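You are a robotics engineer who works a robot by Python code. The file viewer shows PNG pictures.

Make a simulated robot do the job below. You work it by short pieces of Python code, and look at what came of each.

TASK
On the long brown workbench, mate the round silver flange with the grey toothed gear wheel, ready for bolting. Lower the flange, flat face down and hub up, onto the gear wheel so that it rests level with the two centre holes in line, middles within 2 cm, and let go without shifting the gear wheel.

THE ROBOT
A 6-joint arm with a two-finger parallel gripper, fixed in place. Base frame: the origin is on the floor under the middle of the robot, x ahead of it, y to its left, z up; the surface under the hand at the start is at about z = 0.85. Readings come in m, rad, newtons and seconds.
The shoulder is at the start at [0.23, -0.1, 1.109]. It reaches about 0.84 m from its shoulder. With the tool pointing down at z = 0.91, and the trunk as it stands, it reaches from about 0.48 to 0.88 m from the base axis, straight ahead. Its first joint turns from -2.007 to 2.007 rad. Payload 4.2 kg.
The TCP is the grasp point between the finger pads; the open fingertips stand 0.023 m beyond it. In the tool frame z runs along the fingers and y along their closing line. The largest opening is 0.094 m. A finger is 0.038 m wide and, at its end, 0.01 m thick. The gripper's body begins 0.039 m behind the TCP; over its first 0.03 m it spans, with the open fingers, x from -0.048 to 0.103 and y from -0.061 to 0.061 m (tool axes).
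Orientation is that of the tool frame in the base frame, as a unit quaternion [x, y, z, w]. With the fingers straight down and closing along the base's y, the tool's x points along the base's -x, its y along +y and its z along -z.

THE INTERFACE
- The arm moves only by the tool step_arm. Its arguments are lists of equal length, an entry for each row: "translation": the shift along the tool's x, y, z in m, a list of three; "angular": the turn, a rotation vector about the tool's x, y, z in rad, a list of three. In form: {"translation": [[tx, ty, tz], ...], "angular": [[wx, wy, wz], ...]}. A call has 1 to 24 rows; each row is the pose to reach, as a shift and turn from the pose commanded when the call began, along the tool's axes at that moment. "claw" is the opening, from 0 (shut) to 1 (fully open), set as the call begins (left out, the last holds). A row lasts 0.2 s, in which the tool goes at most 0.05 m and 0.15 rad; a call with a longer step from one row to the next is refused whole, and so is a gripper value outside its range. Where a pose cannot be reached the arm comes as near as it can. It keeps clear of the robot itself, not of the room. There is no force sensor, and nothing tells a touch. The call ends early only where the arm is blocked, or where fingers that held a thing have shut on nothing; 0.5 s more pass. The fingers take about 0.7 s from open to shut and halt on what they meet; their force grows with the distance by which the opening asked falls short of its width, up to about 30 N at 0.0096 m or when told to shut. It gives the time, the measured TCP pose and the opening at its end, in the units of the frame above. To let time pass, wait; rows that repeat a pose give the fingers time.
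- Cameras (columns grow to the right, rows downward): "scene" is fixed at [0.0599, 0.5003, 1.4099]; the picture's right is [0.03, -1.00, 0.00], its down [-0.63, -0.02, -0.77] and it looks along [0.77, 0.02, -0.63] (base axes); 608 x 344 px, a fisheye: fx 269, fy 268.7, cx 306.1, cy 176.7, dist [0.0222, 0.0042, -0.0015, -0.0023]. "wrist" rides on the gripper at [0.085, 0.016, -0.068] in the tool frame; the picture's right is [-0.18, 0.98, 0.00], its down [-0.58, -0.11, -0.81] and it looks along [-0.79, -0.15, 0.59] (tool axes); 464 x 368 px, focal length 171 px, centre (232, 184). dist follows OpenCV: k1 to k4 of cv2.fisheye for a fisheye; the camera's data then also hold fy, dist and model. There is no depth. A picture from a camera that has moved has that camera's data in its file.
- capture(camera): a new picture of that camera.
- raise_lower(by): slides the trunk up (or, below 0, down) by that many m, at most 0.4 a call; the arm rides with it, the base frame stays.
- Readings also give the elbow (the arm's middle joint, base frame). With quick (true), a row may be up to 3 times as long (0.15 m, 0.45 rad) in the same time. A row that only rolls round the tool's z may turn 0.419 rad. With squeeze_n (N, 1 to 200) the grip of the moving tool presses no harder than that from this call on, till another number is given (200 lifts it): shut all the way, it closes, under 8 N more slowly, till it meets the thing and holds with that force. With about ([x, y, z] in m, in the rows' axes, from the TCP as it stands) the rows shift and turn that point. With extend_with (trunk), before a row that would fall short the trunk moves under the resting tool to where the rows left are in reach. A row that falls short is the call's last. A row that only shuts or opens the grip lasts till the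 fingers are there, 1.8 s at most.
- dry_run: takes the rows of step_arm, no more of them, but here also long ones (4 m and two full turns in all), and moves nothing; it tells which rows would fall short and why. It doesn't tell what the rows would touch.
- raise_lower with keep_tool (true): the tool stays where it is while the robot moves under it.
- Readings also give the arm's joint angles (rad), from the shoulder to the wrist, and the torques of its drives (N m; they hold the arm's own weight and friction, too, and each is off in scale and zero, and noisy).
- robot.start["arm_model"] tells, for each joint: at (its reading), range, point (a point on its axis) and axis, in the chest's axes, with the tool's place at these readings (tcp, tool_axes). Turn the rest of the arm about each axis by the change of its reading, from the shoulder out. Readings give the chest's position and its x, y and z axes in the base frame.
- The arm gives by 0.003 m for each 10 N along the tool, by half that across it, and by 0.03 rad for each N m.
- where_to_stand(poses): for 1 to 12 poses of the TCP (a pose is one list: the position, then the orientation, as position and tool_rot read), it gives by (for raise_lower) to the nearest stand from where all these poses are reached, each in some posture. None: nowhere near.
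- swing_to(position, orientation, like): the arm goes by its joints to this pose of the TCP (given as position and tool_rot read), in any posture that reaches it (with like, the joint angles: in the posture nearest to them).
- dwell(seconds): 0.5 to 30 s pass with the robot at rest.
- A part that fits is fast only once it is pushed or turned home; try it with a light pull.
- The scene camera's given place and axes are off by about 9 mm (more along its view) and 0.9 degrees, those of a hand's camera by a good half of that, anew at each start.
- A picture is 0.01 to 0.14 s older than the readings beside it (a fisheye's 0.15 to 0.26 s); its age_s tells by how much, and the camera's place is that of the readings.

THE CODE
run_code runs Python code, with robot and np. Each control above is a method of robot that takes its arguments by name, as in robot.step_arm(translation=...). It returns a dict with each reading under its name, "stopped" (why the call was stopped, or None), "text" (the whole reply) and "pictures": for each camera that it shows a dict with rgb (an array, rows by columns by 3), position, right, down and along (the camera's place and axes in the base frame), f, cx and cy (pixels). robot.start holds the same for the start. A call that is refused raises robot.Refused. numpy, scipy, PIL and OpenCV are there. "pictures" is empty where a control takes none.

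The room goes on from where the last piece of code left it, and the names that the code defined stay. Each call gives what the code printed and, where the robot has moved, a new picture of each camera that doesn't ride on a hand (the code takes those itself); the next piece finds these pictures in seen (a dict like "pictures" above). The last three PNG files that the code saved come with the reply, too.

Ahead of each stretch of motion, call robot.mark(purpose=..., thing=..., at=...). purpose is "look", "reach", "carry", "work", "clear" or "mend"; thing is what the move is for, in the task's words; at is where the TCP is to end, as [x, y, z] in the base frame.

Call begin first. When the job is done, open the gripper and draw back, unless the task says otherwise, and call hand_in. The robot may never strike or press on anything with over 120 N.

Request:
begin()

```text
The code runs in /workdir/runs/start0.
t: 0.0
position: [0.5717, -0.1897, 1.1285]
tool_rot: [0.001, 1.0, 0.001, 0.0]
width: 0.0939
joint angles: [0.258, 0.12, 0.0, 2.056, 0.0, 0.963, -0.258]
joint torques: [-0.4, -12.85, -0.28, -8.03, -0.01, -0.16, 0.0]
elbow: [0.3065, -0.1201, 1.4507]
trunk travel left (down, up): [-0.704, 0.286]
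chest position: [0.2319, -0.0002, 1.1101]
chest axes: [[1.0, 0.0, 0.0], [0.0, 1.0, 0.0001], [0.0, -0.0001, 1.0]]
at 0 s; pictures: scene
```

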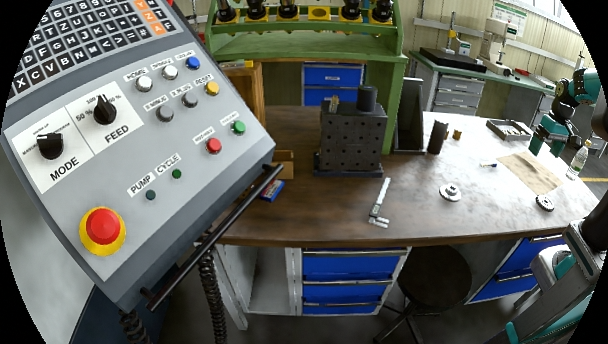

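```python
from PIL import Image
import cv2
print(robot.start.keys())
print(robot.start['arm_model'])
s=robot.capture(camera='scene'); w=robot.capture(camera='wrist')
S=s['pictures']['scene']; W=w['pictures']['wrist']
print({k:v for k,v in S.items() if k!='rgb'}); print({k:v for k,v in W.items() if k!='rgb'})
Image.fromarray(S['rgb']).crop((400,100,608,260)).resize((1248,960),Image.BICUBIC).save('s.png')
Image.fromarray(W['rgb']).resize((1392,1104),Image.BICUBIC).save('w.png')
```

```text
dict_keys(['stopped', 'text', 't', 'position', 'tool_rot', 'width', 'joint angles', 'joint torques', 'elbow', 'trunk travel left (down, up)', 'chest position', 'chest axes', 'pictures', 'arm_model'])
{'at': [0.25796, 0.12078, 0.0, 2.05652, 0.0, 0.96412, -0.25796], 'range': [[-1.95477, 1.95477], [-0.31416, 2.70526], [0.0, 0.0], [0.03491, 2.56563], [-1.46608, 1.46608], [-2.00713, 2.00713], [-3.00197, 3.00197]], 'point': [[0.0, -0.0999, -0.0999], [-0.0001, -0.0999, 0.0001], [0.0122, -0.1031, 0.1043], [0.0757, -0.1199, 0.3429], [0.2819, -0.1743, 0.2395], [0.3423, -0.1902, 0.1961], [0.3423, -0.1902, 0.1261]], 'axis': [[0.0, -0.0001, -1.0], [0.2551, 0.9669, -0.0001], [0.0, 0.0, 0.0], [0.2551, 0.9669, -0.0001], [-0.5512, 0.1453, -0.8217], [0.255, 0.9669, 0.0], [0.0001, -0.0001, -1.0]], 'slides': [False, False, False, False, False, False, False], 'tcp': [0.3423, -0.1902, 0.0191], 'tool_axes': [[-1.0, 0.0, -0.0001], [0.0, 1.0, -0.0001], [0.0001, -0.0001, -1.0]]}
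{'position': array([0.0599, 0.5003, 1.4099]), 'right': array([ 0.0309, -0.9995,  0.    ]), 'down': array([-0.6336, -0.0196, -0.7734]), 'along': array([ 0.773 ,  0.0239, -0.6339]), 'f': 269.0, 'cx': 306.1, 'cy': 176.7, 'fy': 268.7, 'dist': array([ 0.0222,  0.0042, -0.0015, -0.0023]), 'model': 'fisheye', 'age_s': 0.166}
{'position': array([ 0.4863, -0.175 ,  1.1957]), 'right': array([1.849e-01, 9.828e-01, 4.000e-04]), 'down': array([ 0.5796, -0.1093,  0.8076]), 'along': array([ 0.7936, -0.1491, -0.5898]), 'f': 171.0, 'cx': 232.0, 'cy': 184.0, 'age_s': 0.113}
at 0 s; pictures: s.png, w.png
```

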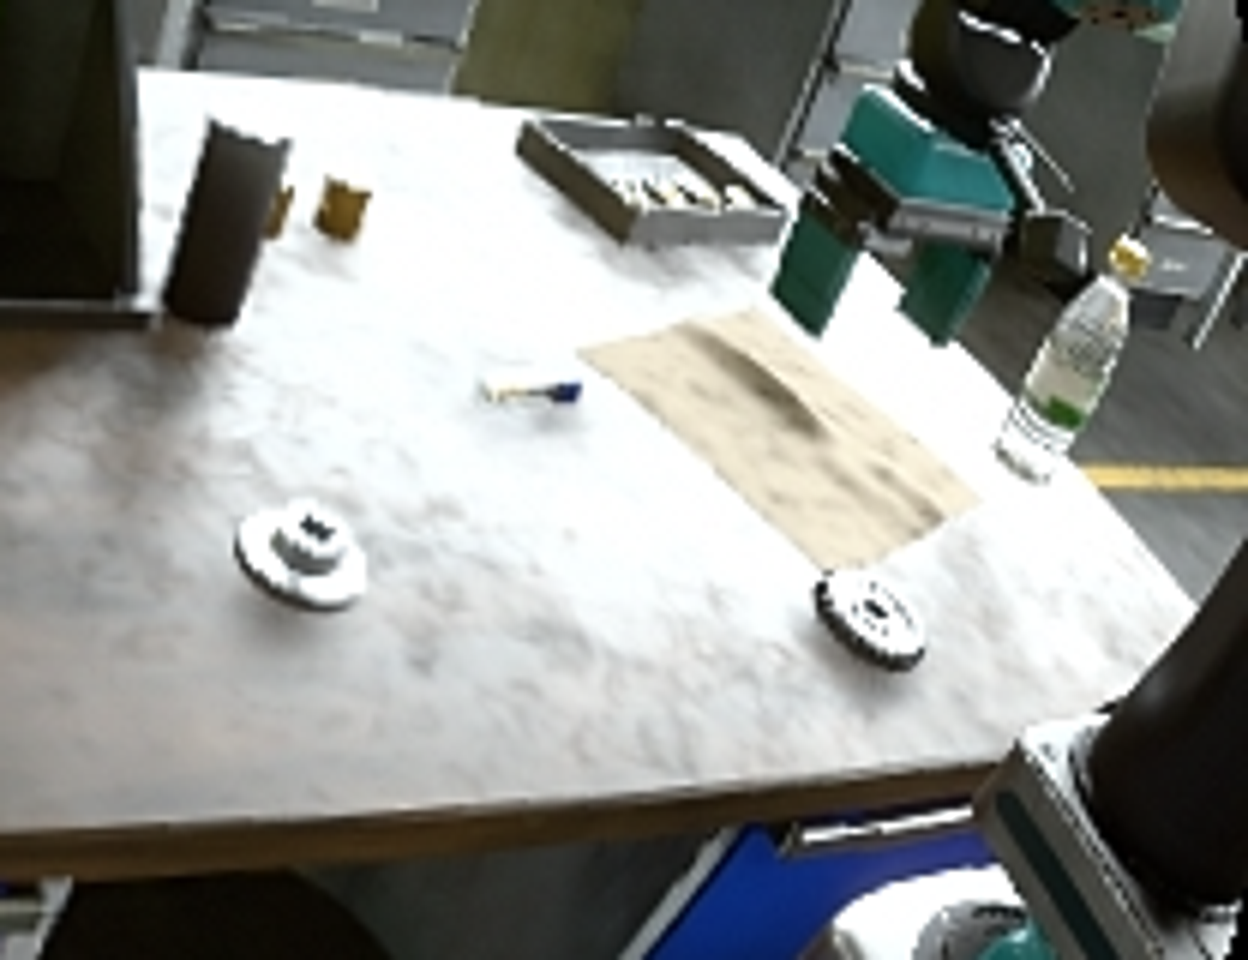

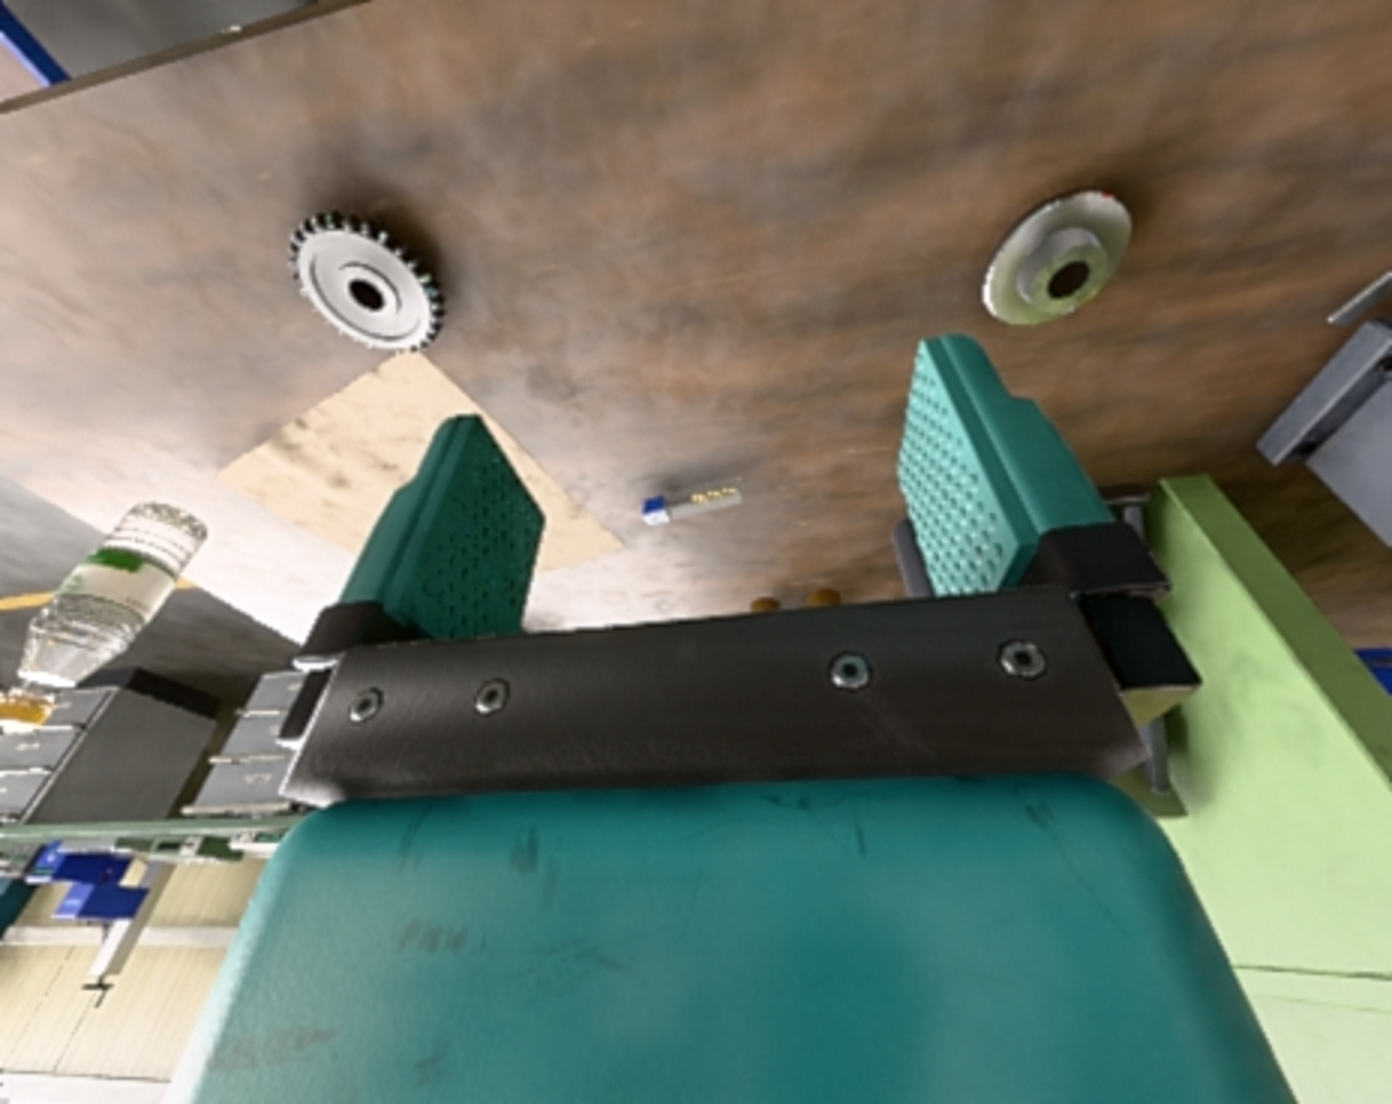

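```python
from scipy.spatial.transform import Rotation as Rot
def ray(C,u,v):
    if C.get('model')=='fisheye':
        K=np.array([[C['f'],0,C['cx']],[0,C['fy'],C['cy']],[0,0,1]])
        x,y=cv2.fisheye.undistortPoints(np.array([[[u,v]]],float),K,np.array(C['dist']))[0,0]
    else:
        x=(u-C['cx'])/C['f'];y=(v-C['cy'])/C['f']
    d=x*np.array(C['right'])+y*np.array(C['down'])+np.array(C['along'])
    return np.array(C['position']),d/np.linalg.norm(d)
def onz(C,u,v,z):
    o,d=ray(C,u,v);return o+d*(z-o[2])/d[2]
def proj(C,P):
    P=np.atleast_2d(P)-np.array(C['position'])
    X=np.stack([P@np.array(C[k]) for k in('right','down','along')],1)
    if C.get('model')=='fisheye':
        K=np.array([[C['f'],0,C['cx']],[0,C['fy'],C['cy']],[0,0,1]])
        return cv2.fisheye.projectPoints(X[None],np.zeros(3),np.zeros(3),K,np.array(C['dist']))[0][0]
    return X[:,:2]/X[:,2:]*C['f']+[C['cx'],C['cy']]
def tri(rs):
    A=sum(np.eye(3)-np.outer(d,d) for o,d in rs);b=sum((np.eye(3)-np.outer(d,d))@o for o,d in rs)
    p=np.linalg.solve(A,b);return p,[np.linalg.norm(np.cross(p-o,d)) for o,d in rs]
S0,W0=S,W
print('flange hub',tri([ray(S,400+316/6-.5,100+526/6-.5),ray(W,1068/3-.5,280/3-.5)]))
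print('gear',tri([ray(S,400+876/6-.5,100+609/6-.5),ray(W,366/3-.5,294/3-.5)]))
def ortho(C,c,z,half=0.08,n=640):
    g=np.linspace(half,-half,n)
    X,Y=np.meshgrid(c[0]+g,c[1]+g,indexing='ij')
    uv=proj(C,np.stack([X.ravel(),Y.ravel(),np.full(n*n,z)],1)).reshape(n,n,2).astype(np.float32)
    return cv2.remap(C['rgb'],uv[...,0],uv[...,1],cv2.INTER_CUBIC)
for z in (0.85,0.865,0.88):
    print(z,onz(W,1068/3-.5,280/3-.5,z),onz(S,400+316/6-.5,100+526/6-.5,z),onz(W,366/3-.5,294/3-.5,z),onz(S,400+876/6-.5,100+609/6-.5,z))
def crop(C,box,k,name):
    im=Image.fromarray(C['rgb']).crop(box);im.resize((im.width*k,im.height*k),Image.BICUBIC).save(name)
crop(W,(315,50,395,120),12,'a.png');crop(W,(85,60,165,130),12,'b.png')
```

```text
flange hub (array([0.6882718 , 0.02739589, 0.86181076]), [np.float64(0.0003183811748817128), np.float64(0.0003183811748816474)])
gear (array([ 0.62903916, -0.4303027 ,  0.83846848]), [np.float64(0.008376610628064017), np.float64(0.008376610628064064)])
0.85 [0.69578309 0.03476782 0.85      ] [0.7013428  0.01728909 0.85      ] [ 0.61817403 -0.42733701  0.85      ] [ 0.62333784 -0.40539773  0.85      ]
0.865 [0.68669357 0.02566594 0.865     ] [0.68415822 0.03022919 0.865     ] [ 0.61245198 -0.41638805  0.865     ] [ 0.60824306 -0.38113364  0.865     ]
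0.88 [0.67760405 0.01656407 0.88      ] [0.66697365 0.0431693  0.88      ] [ 0.60672994 -0.40543909  0.88      ] [ 0.59314828 -0.35686955  0.88      ]
at 0 s; pictures: a.png, b.png
```

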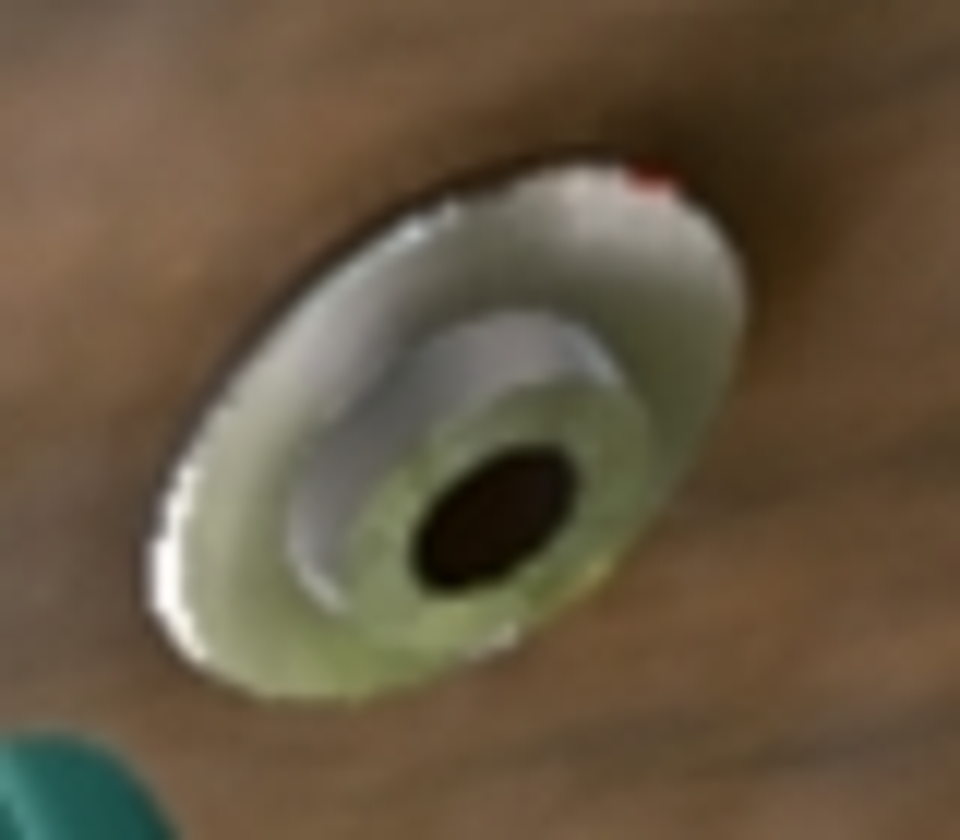

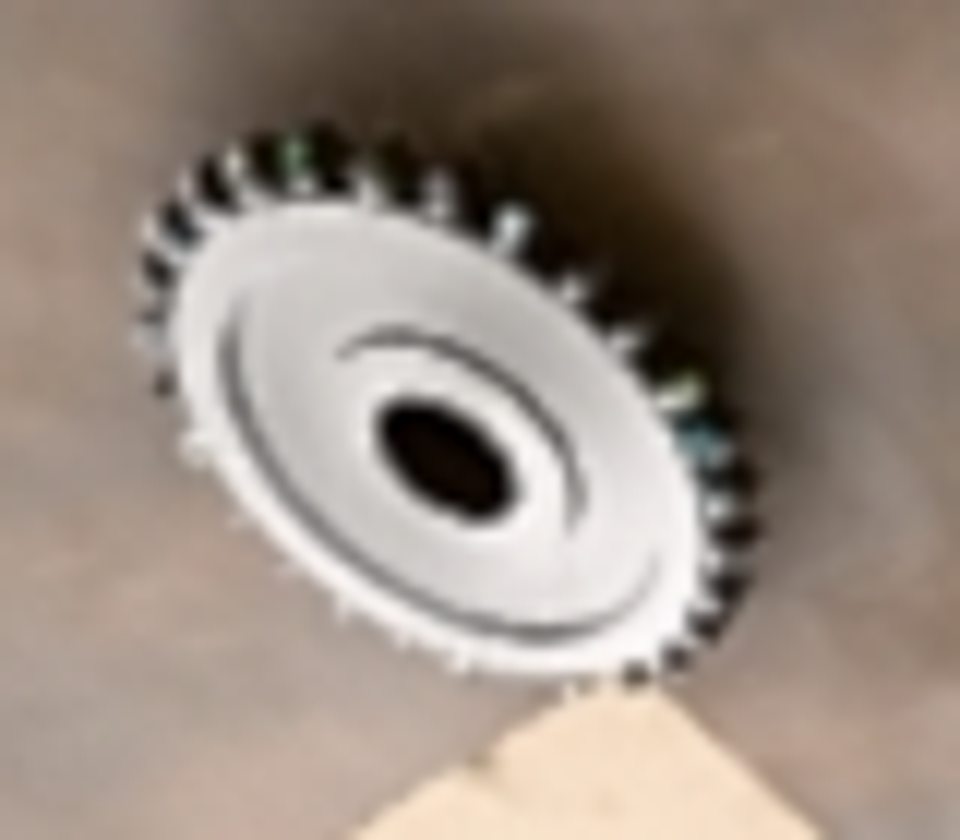

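```python
a=ortho(W,(0.68,0.018),0.86);b=ortho(W,(0.612,-0.416),0.865)
c=ortho(S,(0.68,0.018),0.86);d=ortho(S,(0.612,-0.416),0.865)
Image.fromarray(np.vstack([np.hstack([a,b]),np.hstack([c,d])])).save('a.png')
print(robot.where_to_stand(poses=[[0.68,0.018,0.88,0,1,0,0],[0.612,-0.416,0.89,0,1,0,0],[0.68,0.018,0.99,0,1,0,0]])['text'])
```

```text
by: 0.0
at 0 s; pictures: scene, a.png
```

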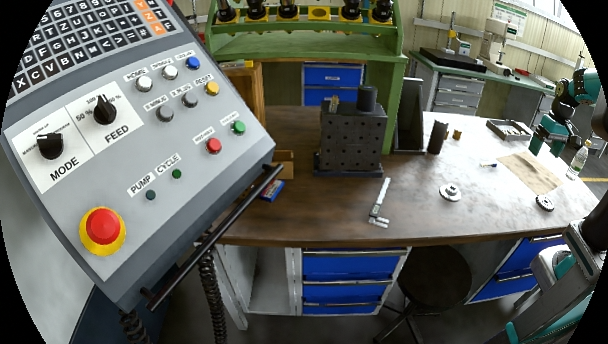

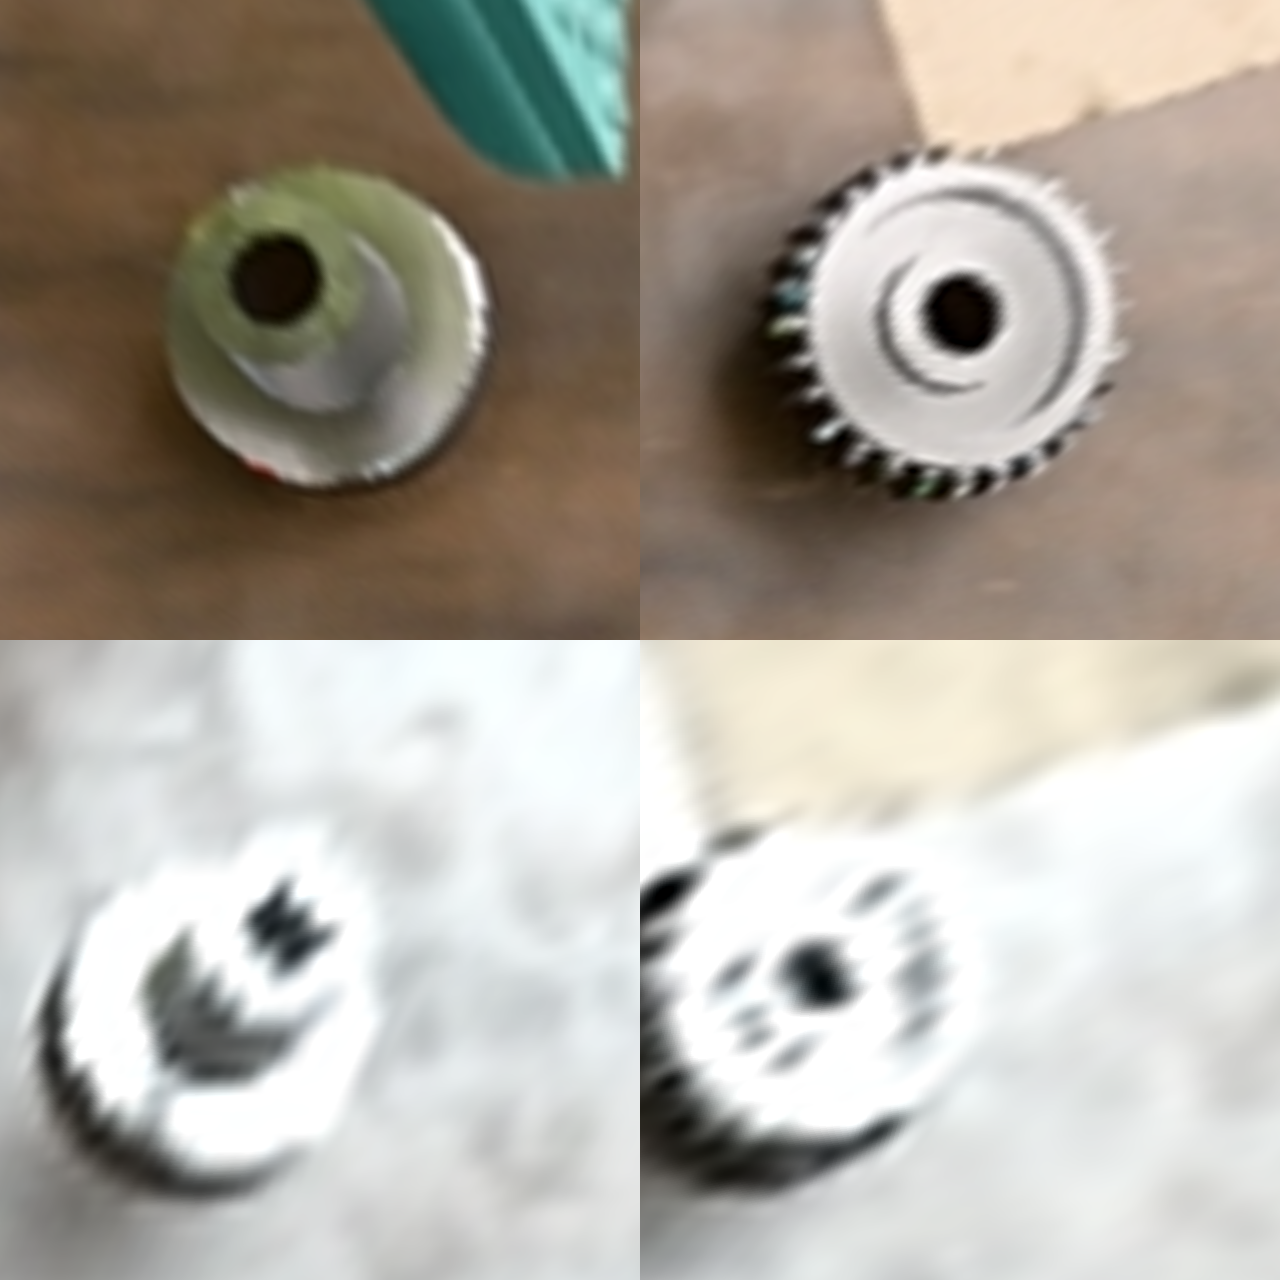

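```python
last=robot.start
Rdown=Rot.from_quat([0,1,0,0])
def rows_for(pts,Rg=Rdown):
    p0=np.array(last['position']);R0=Rot.from_quat(last['tool_rot'])
    rv=(R0.inv()*Rg).as_rotvec() if Rg is not None else np.zeros(3)
    n=len(pts)
    return dict(translation=[R0.inv().apply(np.array(p)-p0).tolist() for p in pts],angular=[(rv*(i+1)/n).tolist() for i in range(n)])
def line(goal,n):
    p0=np.array(last['position']);t=np.arange(1,n+1)/n;s=3*t**2-2*t**3
    return [p0+(np.array(goal)-p0)*k for k in s]
def go(pts,Rg=Rdown,**kw):
    global last
    last=robot.step_arm(**rows_for(pts,Rg),**kw);print(last['text']);return last
g=[0.675,0.018,0.965]
p0=np.array(last['position']);t=np.arange(1,12)/11;s_=3*t**2-2*t**3
c=np.array([0.655,-0.02,1.06])
pts=[(1-k)**2*p0+2*k*(1-k)*c+k*k*np.array(g) for k in s_]
robot.mark(purpose='reach',thing='round silver flange',at=g)
go(pts,claw=0.8)
W1=robot.capture(camera='wrist')['pictures']['wrist']
crop(W1,(0,0,464,368),3,'w.png')
```

```text
t: 2.6
position: [0.6766, 0.0183, 0.9635]
tool_rot: [0.001, 1.0, 0.001, 0.0]
width: 0.075
joint angles: [-0.258, 0.656, 0.0, 1.826, 0.0, 0.66, 0.258]
joint torques: [-0.35, -21.75, -0.32, -5.95, -0.05, -0.17, -0.03]
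elbow: [0.4632, -0.039, 1.3616]
joints allow a turn about the tool's z of: [2.618, -3.142]
trunk travel left (down, up): [-0.704, 0.286]
chest position: [0.2319, -0.0001, 1.1101]
chest axes: [[1.0, 0.0, -0.0001], [0.0, 1.0, 0.0], [0.0001, 0.0, 1.0]]
at 3 s; pictures: scene, w.png
```

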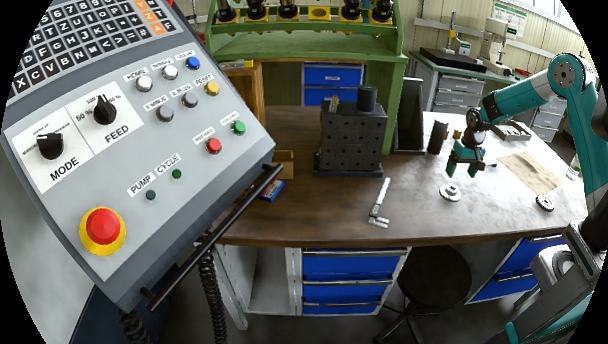

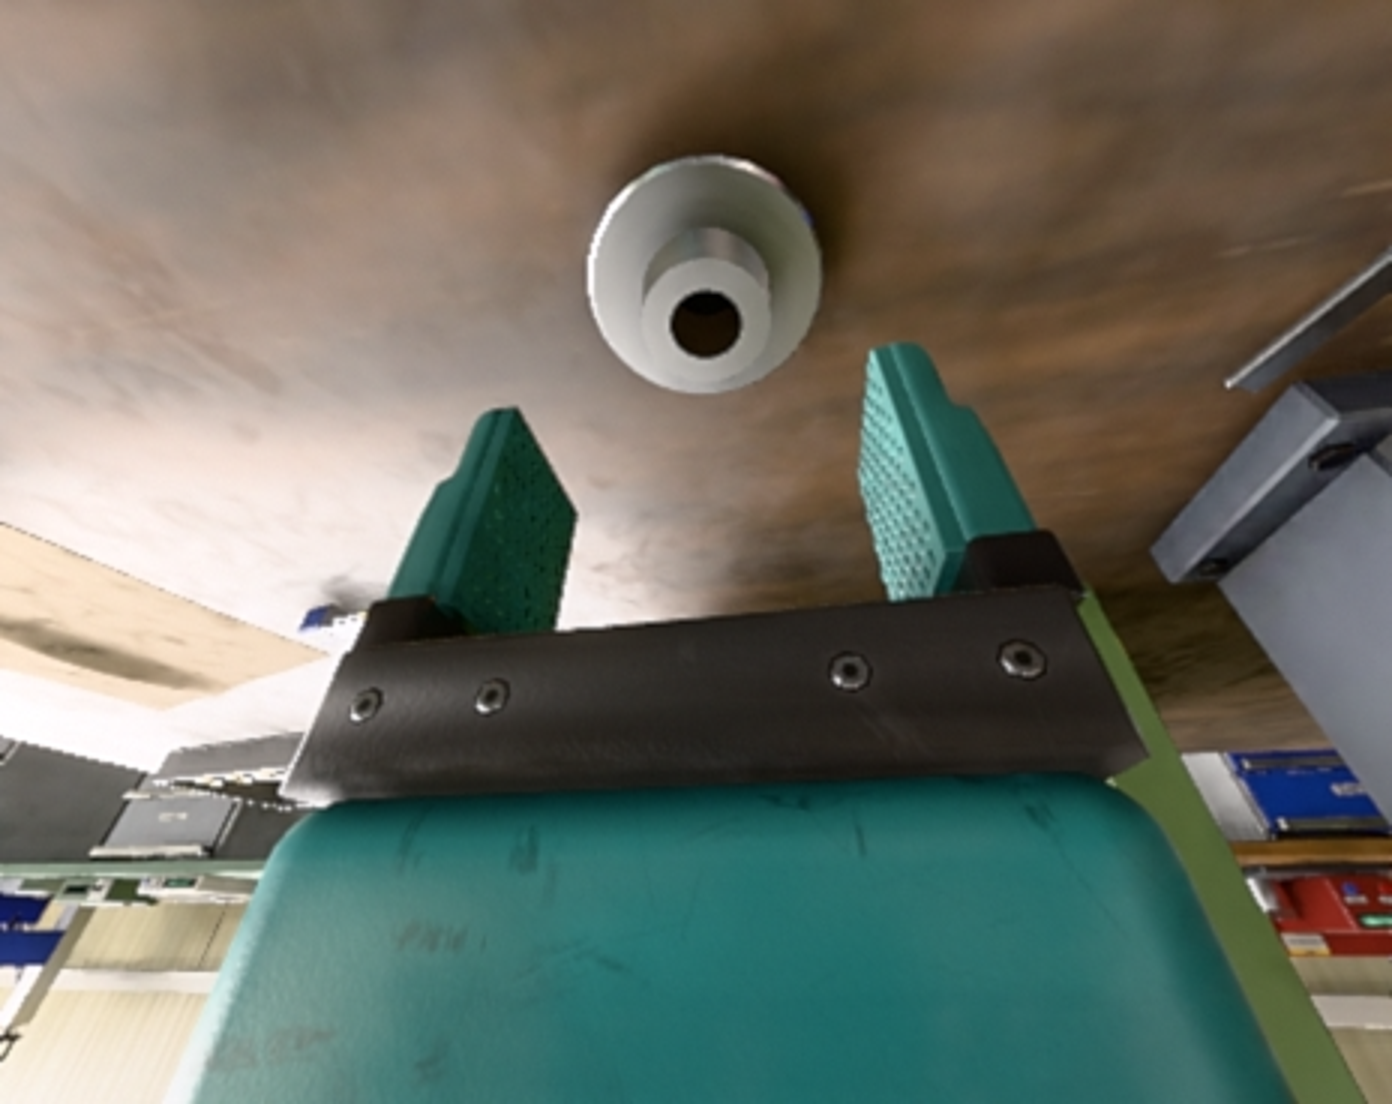

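```python
L1=last
crop(W1,(185,40,285,140),10,'a.png')
print(tri([ray(W0,315+496/12-.5,50+518/12-.5),ray(W1,705.5/3-.5,324/3-.5)]))
def tips(C,L):
    R=Rot.from_quat(L['tool_rot']);p=np.array(L['position']);w=L['width']/2
    return (proj(C,p+R.apply([[.019,-w,.023],[-.019,-w,.023],[.019,w,.023],[-.019,w,.023]]))+.5)*3
print(tips(W1,L1));print(tips(W0,robot.start))
Image.fromarray(np.vstack([np.hstack([ortho(C,(0.68,0.018),z,0.06,600) for C in (W0,W1)]) for z in (0.857,0.877)])).save('b.png')
# table height by correlation
for cc in [(0.68,-0.08),(0.68,0.10),(0.62,-0.06),(0.62,0.08),(0.70,-0.16)]:
    best=[]
    for z in np.arange(0.82,0.875,0.001):
        A,B=[cv2.cvtColor(ortho(C,cc,z,0.04,80),cv2.COLOR_RGB2GRAY).astype(float) for C in (W0,W1)]
        A,B=[cv2.GaussianBlur(i,(0,0),1.5)-cv2.GaussianBlur(i,(0,0),8) for i in (A,B)]
        best.append((np.corrcoef(A.ravel(),B.ravel())[0,1],z))
    print(cc,max(best))
```

```text
(array([0.67799254, 0.01915115, 0.87587537]), [np.float64(0.001626347784899709), np.float64(0.0016263477848996652)])
[[527.37165531 430.93970244]
 [586.55119601 533.44553624]
 [868.37818233 379.18467616]
 [856.61051458 501.58942136]]
[[482.21950634 429.72101982]
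 [551.4970393  533.26564297]
 [920.96368985 361.86665284]
 [896.77253431 492.02037629]]
(0.68, -0.08) (np.float64(0.46523817355220165), np.float64(0.837))
(0.68, 0.1) (np.float64(0.5062054092778282), np.float64(0.853))
(0.62, -0.06) (np.float64(0.018731475985746336), np.float64(0.847))
(0.62, 0.08) (np.float64(0.33555277401910494), np.float64(0.85))
(0.7, -0.16) (np.float64(0.4363816264696565), np.float64(0.844))
at 3 s; pictures: a.png, b.png
```

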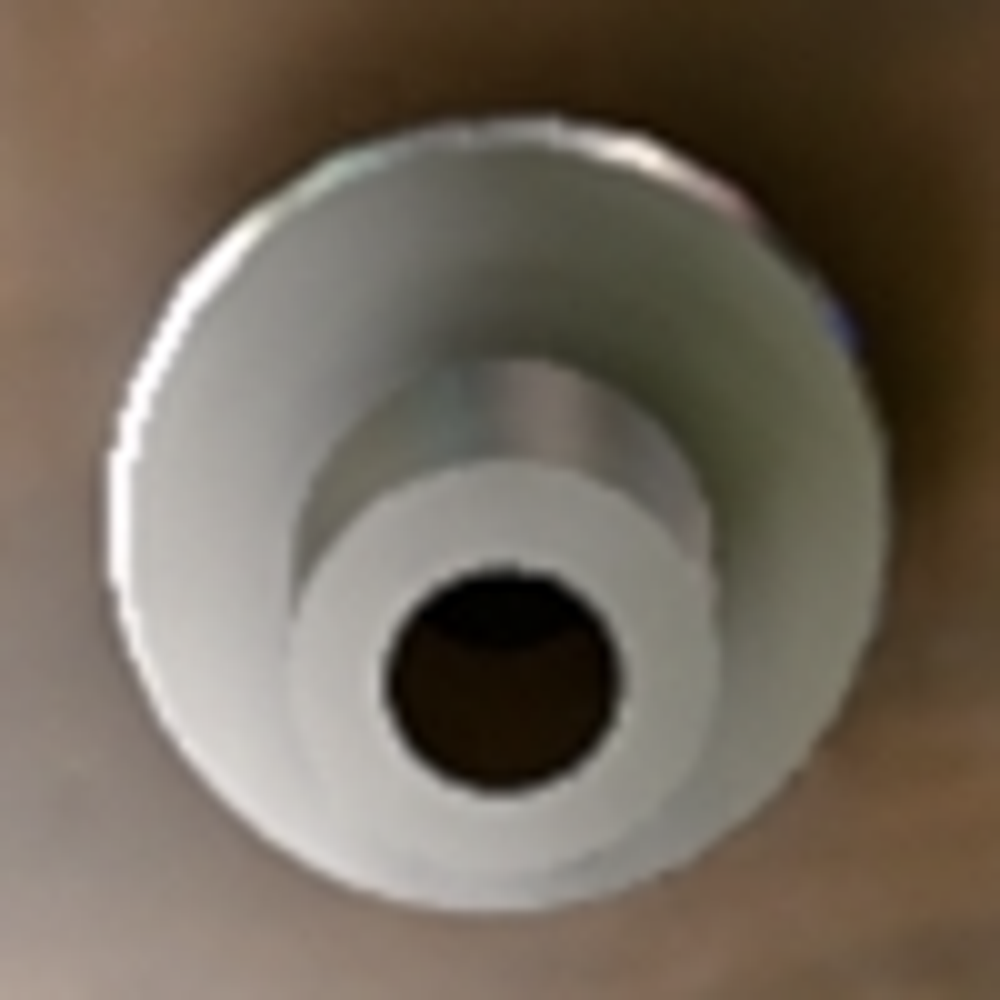

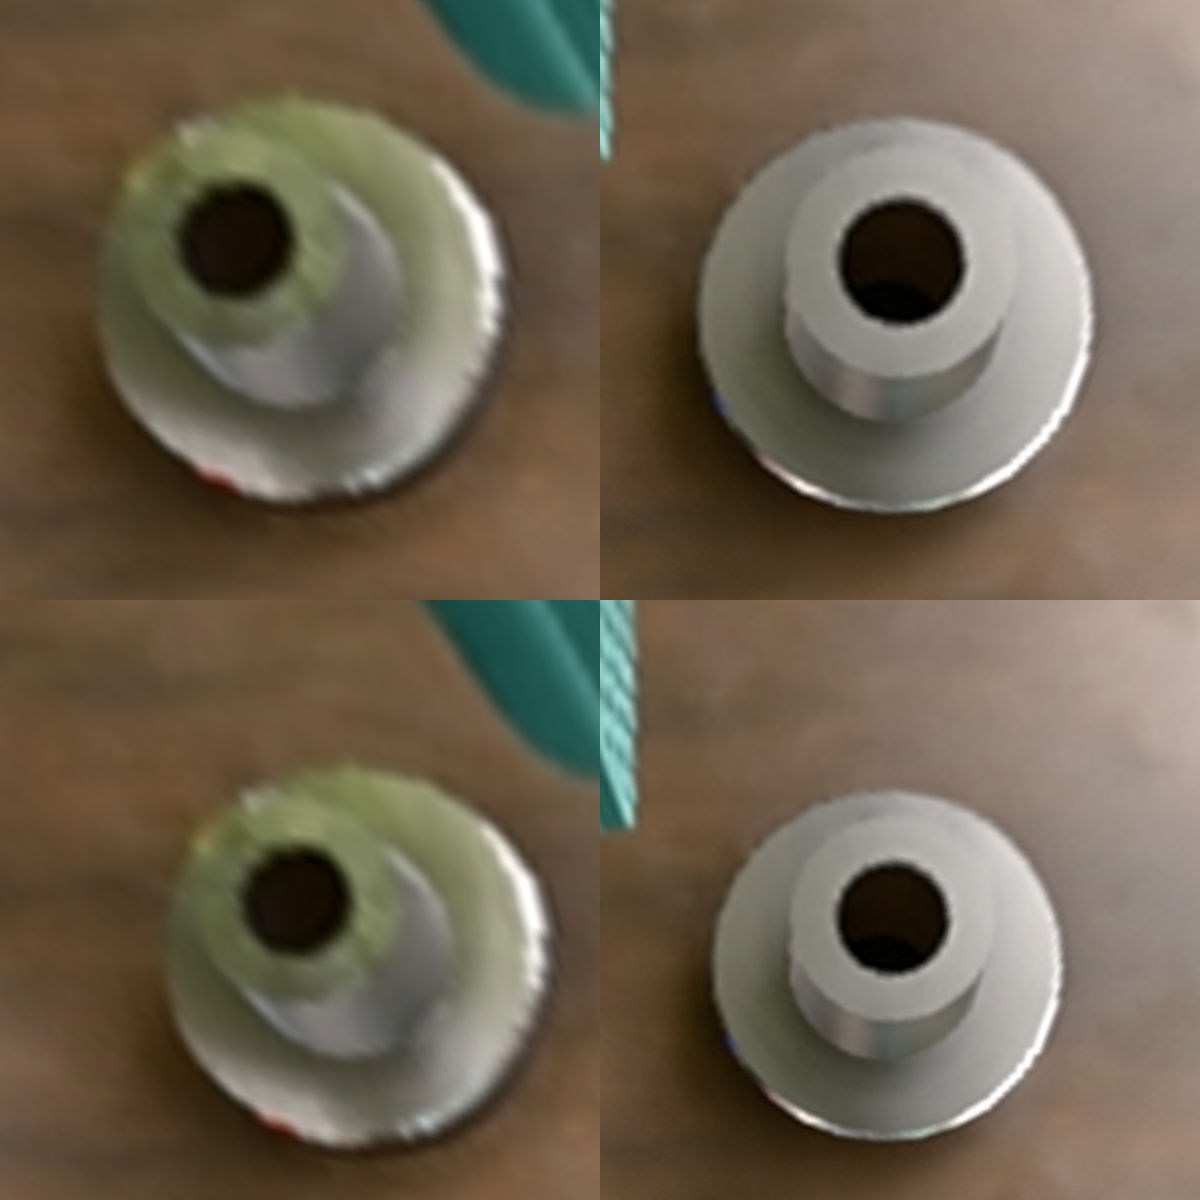

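```python
ims=[]
for C in (W0,W1):
    r=[]
    for box in [(140,120,200,180),(270,105,330,165)]:
        r.append(np.array(Image.fromarray(C['rgb']).crop(box).resize((600,600),Image.BICUBIC)))
    ims.append(np.hstack(r))
Image.fromarray(np.vstack(ims)).save('a.png')
S1=seen['scene'];crop(S1,(425,135,505,210),12,'b.png')
R=Rot.from_quat(L1['tool_rot']);p=np.array(L1['position']);w_=L1['width']/2
print((proj(S1,p+R.apply([[.019,-w_,.023],[-.019,-w_,.023],[.019,w_+.01,.023],[-.019,w_+.01,.023]]))+.5-[425,135])*12)
```

```text
[[610.98277282 486.08001043]
 [553.74654106 398.57989423]
 [345.6371159  477.99213834]
 [293.39458419 388.09163931]]
at 3 s; pictures: a.png, b.png
```

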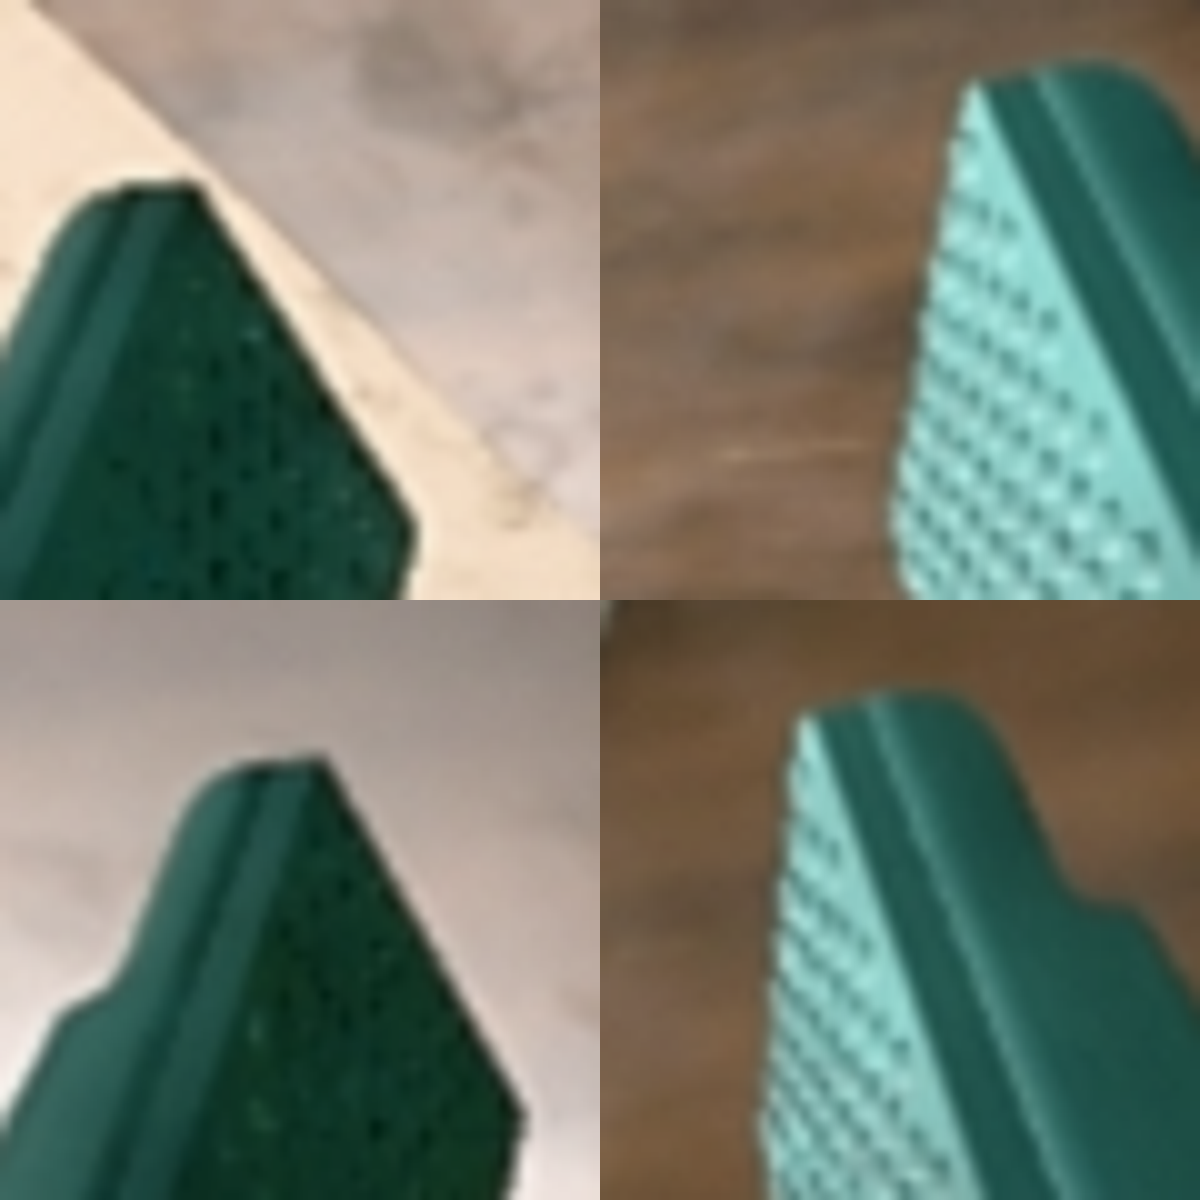

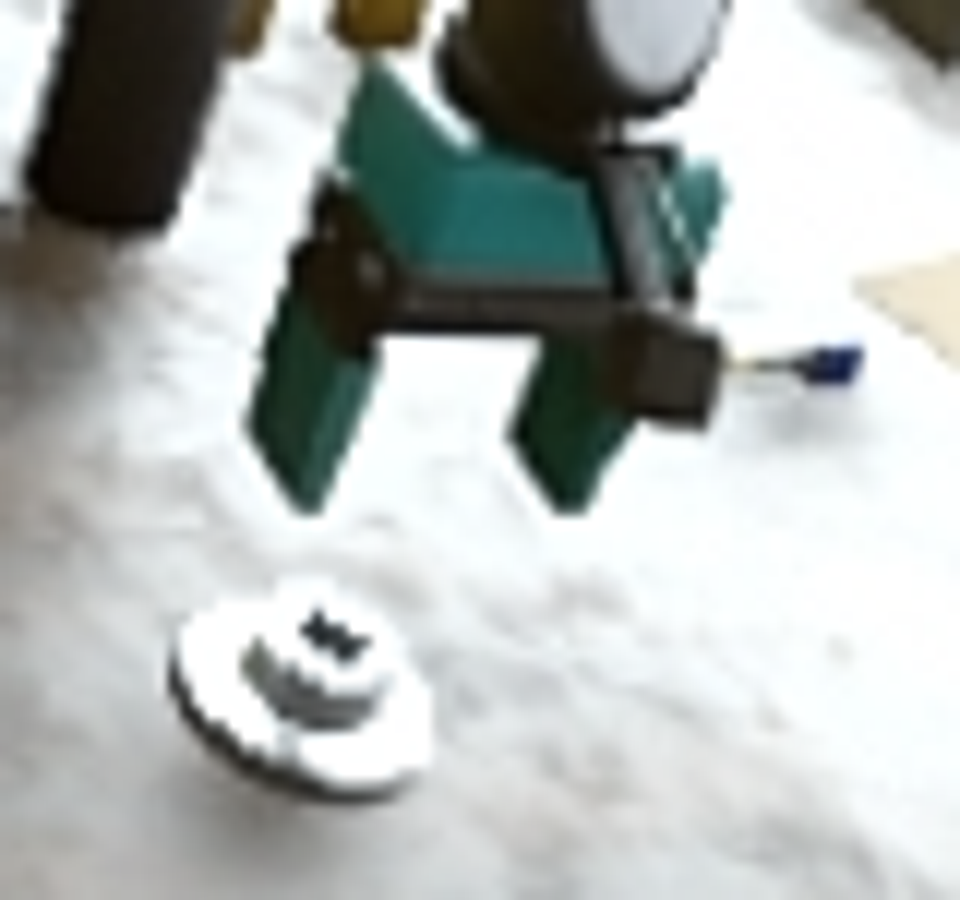

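```python
from scipy.optimize import least_squares
def corr(C,x):
    M=np.stack([C['right'],C['down'],C['along']],1)
    D=dict(C);D['position']=np.array(C['position'])+M@x[:3]
    M2=M@Rot.from_rotvec(x[3:6]).as_matrix()
    D['right'],D['down'],D['along']=M2.T;return D
def tp(L,hw=.019,ex=0,dz=0):
    R=Rot.from_quat(L['tool_rot']);p=np.array(L['position']);w=L['width']/2;z=.023+dz
    return p+R.apply([[hw,-w,z],[-hw,-w,z],[hw,w+ex,z],[-hw,w+ex,z]])
o0=np.array([[159.6,138.0],[181.9,172.2],[307.0,113.0],[299.0,156.0]])-.5
o1=np.array([[172.4,135.3],[192.6,171.2],[290.0,116.3],[286.0,157.8]])-.5
os1=np.array([[560,517],[506,433],[300,515],[246,425]])/12+[425,135]-.5
hub=[(W0,np.array([315+496/12-.5,50+518/12-.5])),(W1,np.array([185+50.3-.5,40+68.2-.5]))]
gear=[(W0,np.array([85+446/12-.5,60+459/12-.5]))]
def res(x):
    a,b,H,G=x[:6],x[6:12],x[12:15],x[15:18];hw=.019+x[18];dz=x[19]
    r=[a[:3]/.003,a[3:]/.005,b[:3]/.007,b[3:]/.009,[x[18]/.001,x[19]/.0007]]
    r+=[(proj(corr(W0,a),tp(robot.start,hw,0,dz))-o0).ravel()/.7,(proj(corr(W1,a),tp(L1,hw,0,dz))-o1).ravel()/.7]
    r+=[(proj(corr(S0,b),tp(L1,.019,.01))-os1).ravel()/1.]
    r+=[(proj(corr(C,a),H)[0]-o)/.3 for C,o in hub]+[(proj(corr(C,a),G)[0]-o)/.3 for C,o in gear]
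    r+=[(proj(corr(S0,b),H)[0]-[425+334/12-.5,135+634/12-.5])/.4,(proj(corr(S0,b),G)[0]-[400+876/6-.5,100+609/6-.5])/.4]
    return np.concatenate(r)
f=least_squares(res,np.r_[np.zeros(12),.68,.02,.88,.61,-.41,.865,0,0],x_scale=.001)
np.set_printoptions(precision=4,suppress=True)
X=f.x;print(X);print(np.sqrt(np.diag(np.linalg.inv(f.jac.T@f.jac))));print(f.fun.round(1))
Wc=corr(W1,X[:6]);H=X[12:15]
def circ(C,uv,ctr):
    def r(y): return [np.linalg.norm(onz(C,u,v,y[0])[:2]-ctr[:2])-y[1] for u,v in uv]
    q=least_squares(r,[.86,.03]);return q.x,q.fun
k=lambda l:np.array(l)/10+[185,40]-.5
print('hub top',circ(Wc,k([[510,460],[288,670],[720,660],[500,872]]),H))
print('hub base',circ(Wc,k([[510,357],[296,530],[712,530],[360,415],[650,415]]),H))
print('disc',circ(Wc,k([[500,913],[108,510],[892,510],[500,125],[220,800],[780,795]]),H))
```

```text
[ 0.0004  0.006   0.0032  0.0097  0.0035 -0.0009  0.0007 -0.0047 -0.0052
  0.0046  0.0114 -0.0007  0.681   0.0195  0.8785  0.6165 -0.4148  0.8671
 -0.0012  0.0002]
[0.0006 0.0007 0.0006 0.0033 0.0038 0.0027 0.0044 0.0053 0.0062 0.0067
 0.0051 0.0076 0.0012 0.0005 0.002  0.0035 0.0066 0.0081 0.0002 0.0007]
[ 0.1  2.   1.1  1.9  0.7 -0.2  0.1 -0.7 -0.7  0.5  1.3 -0.1 -1.2  0.2
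 -1.5 -3.1 -1.2 -1.8  0.4 -1.6  0.5  0.1  2.1  1.5  0.7 -0.1 -0.8  2.7
 -0.6  2.6  0.   0.1 -0.2 -0.2 -0.4 -0.3 -0.2 -0.3 -0.2 -1.5  0.1  0.8
  0.1  0.   0.1  0.   0.4  0.2]
hub top (array([0.8789, 0.0205]), array([-0.0001,  0.    ,  0.0001, -0.0001]))
hub base (array([0.8607, 0.0215]), array([ 0.    , -0.0002,  0.0002, -0.0001,  0.0001]))
disc (array([0.8605, 0.0392]), array([-0.0004,  0.0004, -0.0001, -0.0002,  0.0003,  0.0001]))
at 3 s; pictures: none, as the robot has not moved
```

```python
g=[0.681,0.0195,0.887]
robot.mark(purpose='reach',thing='round silver flange',at=g)
go(line(g,6),Rg=None)
L2=last;W2=robot.capture(camera='wrist')['pictures']['wrist']
crop(W2,(140,70,330,230),6,'w.png')
print((proj(corr(W2,X[:6]),H)+.5-[140,70])*6)
```

```text
t: 4.2
position: [0.6796, 0.019, 0.8874]
tool_rot: [0.001, 1.0, 0.001, 0.0]
width: 0.075
joint angles: [-0.258, 0.831, 0.0, 1.805, 0.0, 0.508, 0.258]
joint torques: [-0.31, -23.01, -0.23, -5.06, -0.02, -0.23, 0.02]
elbow: [0.5021, -0.026, 1.3181]
joints allow a turn about the tool's z of: [2.618, -3.142]
trunk travel left (down, up): [-0.704, 0.286]
chest position: [0.2318, -0.0002, 1.1101]
chest axes: [[1.0, 0.0, 0.0], [0.0, 1.0, 0.0], [0.0, 0.0, 1.0]]
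[[558.0332 553.2265]]
at 4 s; pictures: scene, w.png
```

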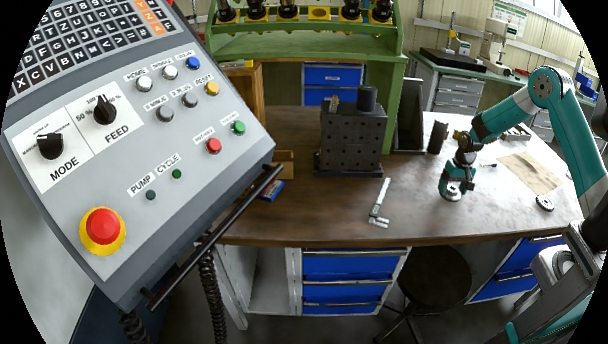

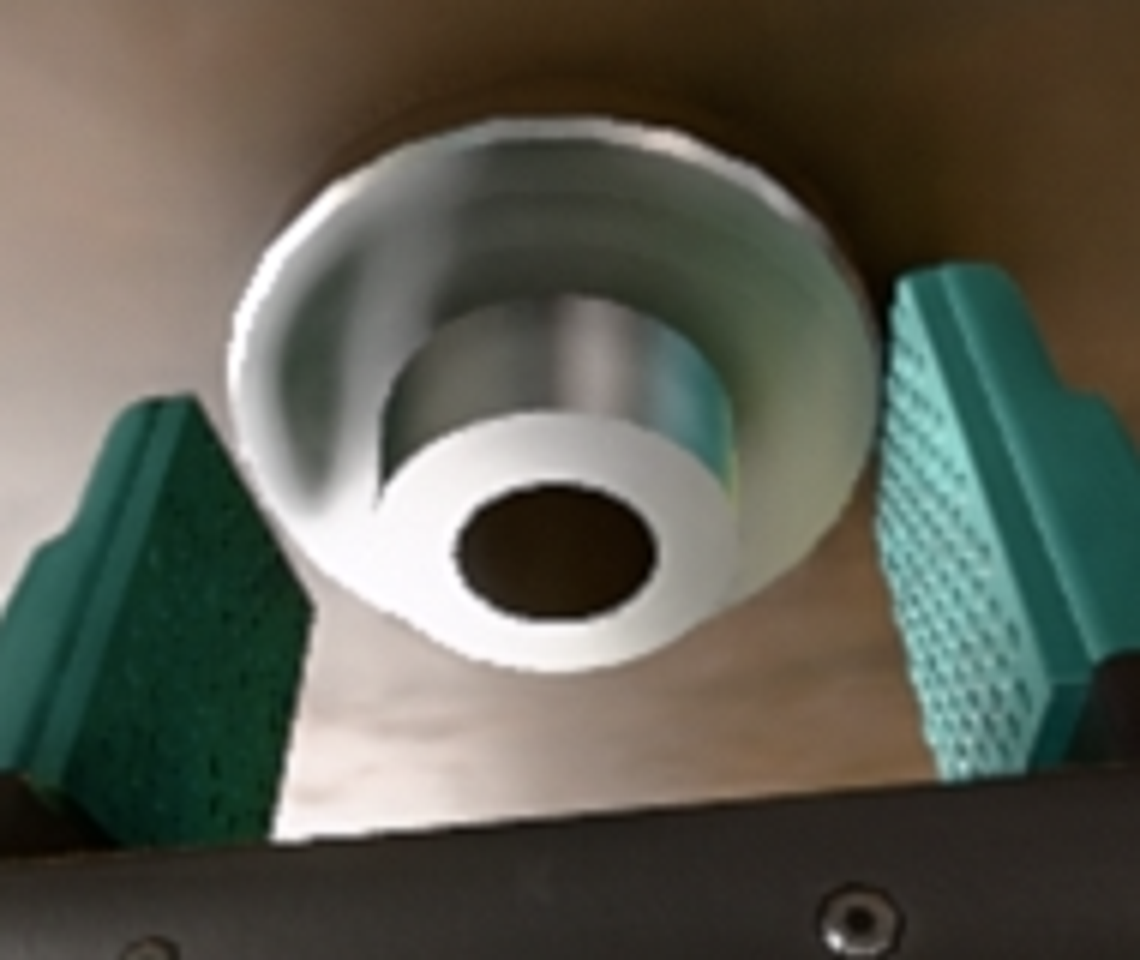

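```python
robot.mark(purpose='reach',thing='round silver flange',at=list(last['position']))
last=robot.step_arm(translation=[[0,0,0]],angular=[[0,0,0]],claw=0.0);print(last['text'])
L3=last;W3=robot.capture(camera='wrist')['pictures']['wrist']
crop(W3,(140,70,330,230),6,'w.png')
p0=np.array(last['position']);g=np.array([0.616,-0.415,0.955])
P=[p0,p0+[0,0,0.12],g+[0.01,0.08,0.05],g]
t=np.arange(1,21)/20;s_=3*t**2-2*t**3
carry=[(1-k)**3*P[0]+3*k*(1-k)**2*P[1]+3*k*k*(1-k)*P[2]+k**3*P[3] for k in s_]
print(np.array(carry),np.linalg.norm(np.diff([p0]+carry,axis=0),axis=1))
print(robot.dry_run(**rows_for(carry,None))['text'])
```

```text
t: 5.3
position: [0.6797, 0.019, 0.8872]
tool_rot: [0.001, 1.0, 0.002, 0.0]
width: 0.042
joint angles: [-0.258, 0.831, 0.0, 1.805, -0.002, 0.508, 0.258]
joint torques: [-0.13, -22.58, -0.33, -5.2, -0.22, -0.2, -0.02]
elbow: [0.5021, -0.026, 1.3181]
joints allow a turn about the tool's z of: [2.618, -3.142]
trunk travel left (down, up): [-0.704, 0.286]
chest position: [0.2319, -0.0001, 1.1101]
chest axes: [[1.0, 0.0, 0.0], [0.0, 1.0, 0.0], [0.0, 0.0, 1.0]]
[[ 0.6797  0.0189  0.8898]
 [ 0.6796  0.0182  0.897 ]
 [ 0.6791  0.0152  0.9077]
 [ 0.6781  0.0082  0.9208]
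 [ 0.6761 -0.0045  0.9348]
 [ 0.6732 -0.0242  0.9486]
 [ 0.6691 -0.0513  0.9612]
 [ 0.664  -0.0852  0.9717]
 [ 0.6581 -0.1248  0.9797]
 [ 0.6516 -0.168   0.9849]
 [ 0.645  -0.2126  0.9871]
 [ 0.6386 -0.2561  0.9868]
 [ 0.6327 -0.2962  0.9842]
 [ 0.6276 -0.3311  0.98  ]
 [ 0.6235 -0.3598  0.9747]
 [ 0.6204 -0.3819  0.969 ]
 [ 0.6183 -0.3975  0.9636]
 [ 0.6169 -0.4076  0.9591]
 [ 0.6162 -0.4132  0.9561]
 [ 0.616  -0.415   0.955 ]] [0.0026 0.0072 0.0111 0.0148 0.0191 0.0242 0.0301 0.0359 0.0408 0.044
 0.0451 0.0439 0.0406 0.0356 0.0295 0.023  0.0167 0.0112 0.0064 0.0021]
every row is in reach
at 5 s; pictures: scene, w.png
```

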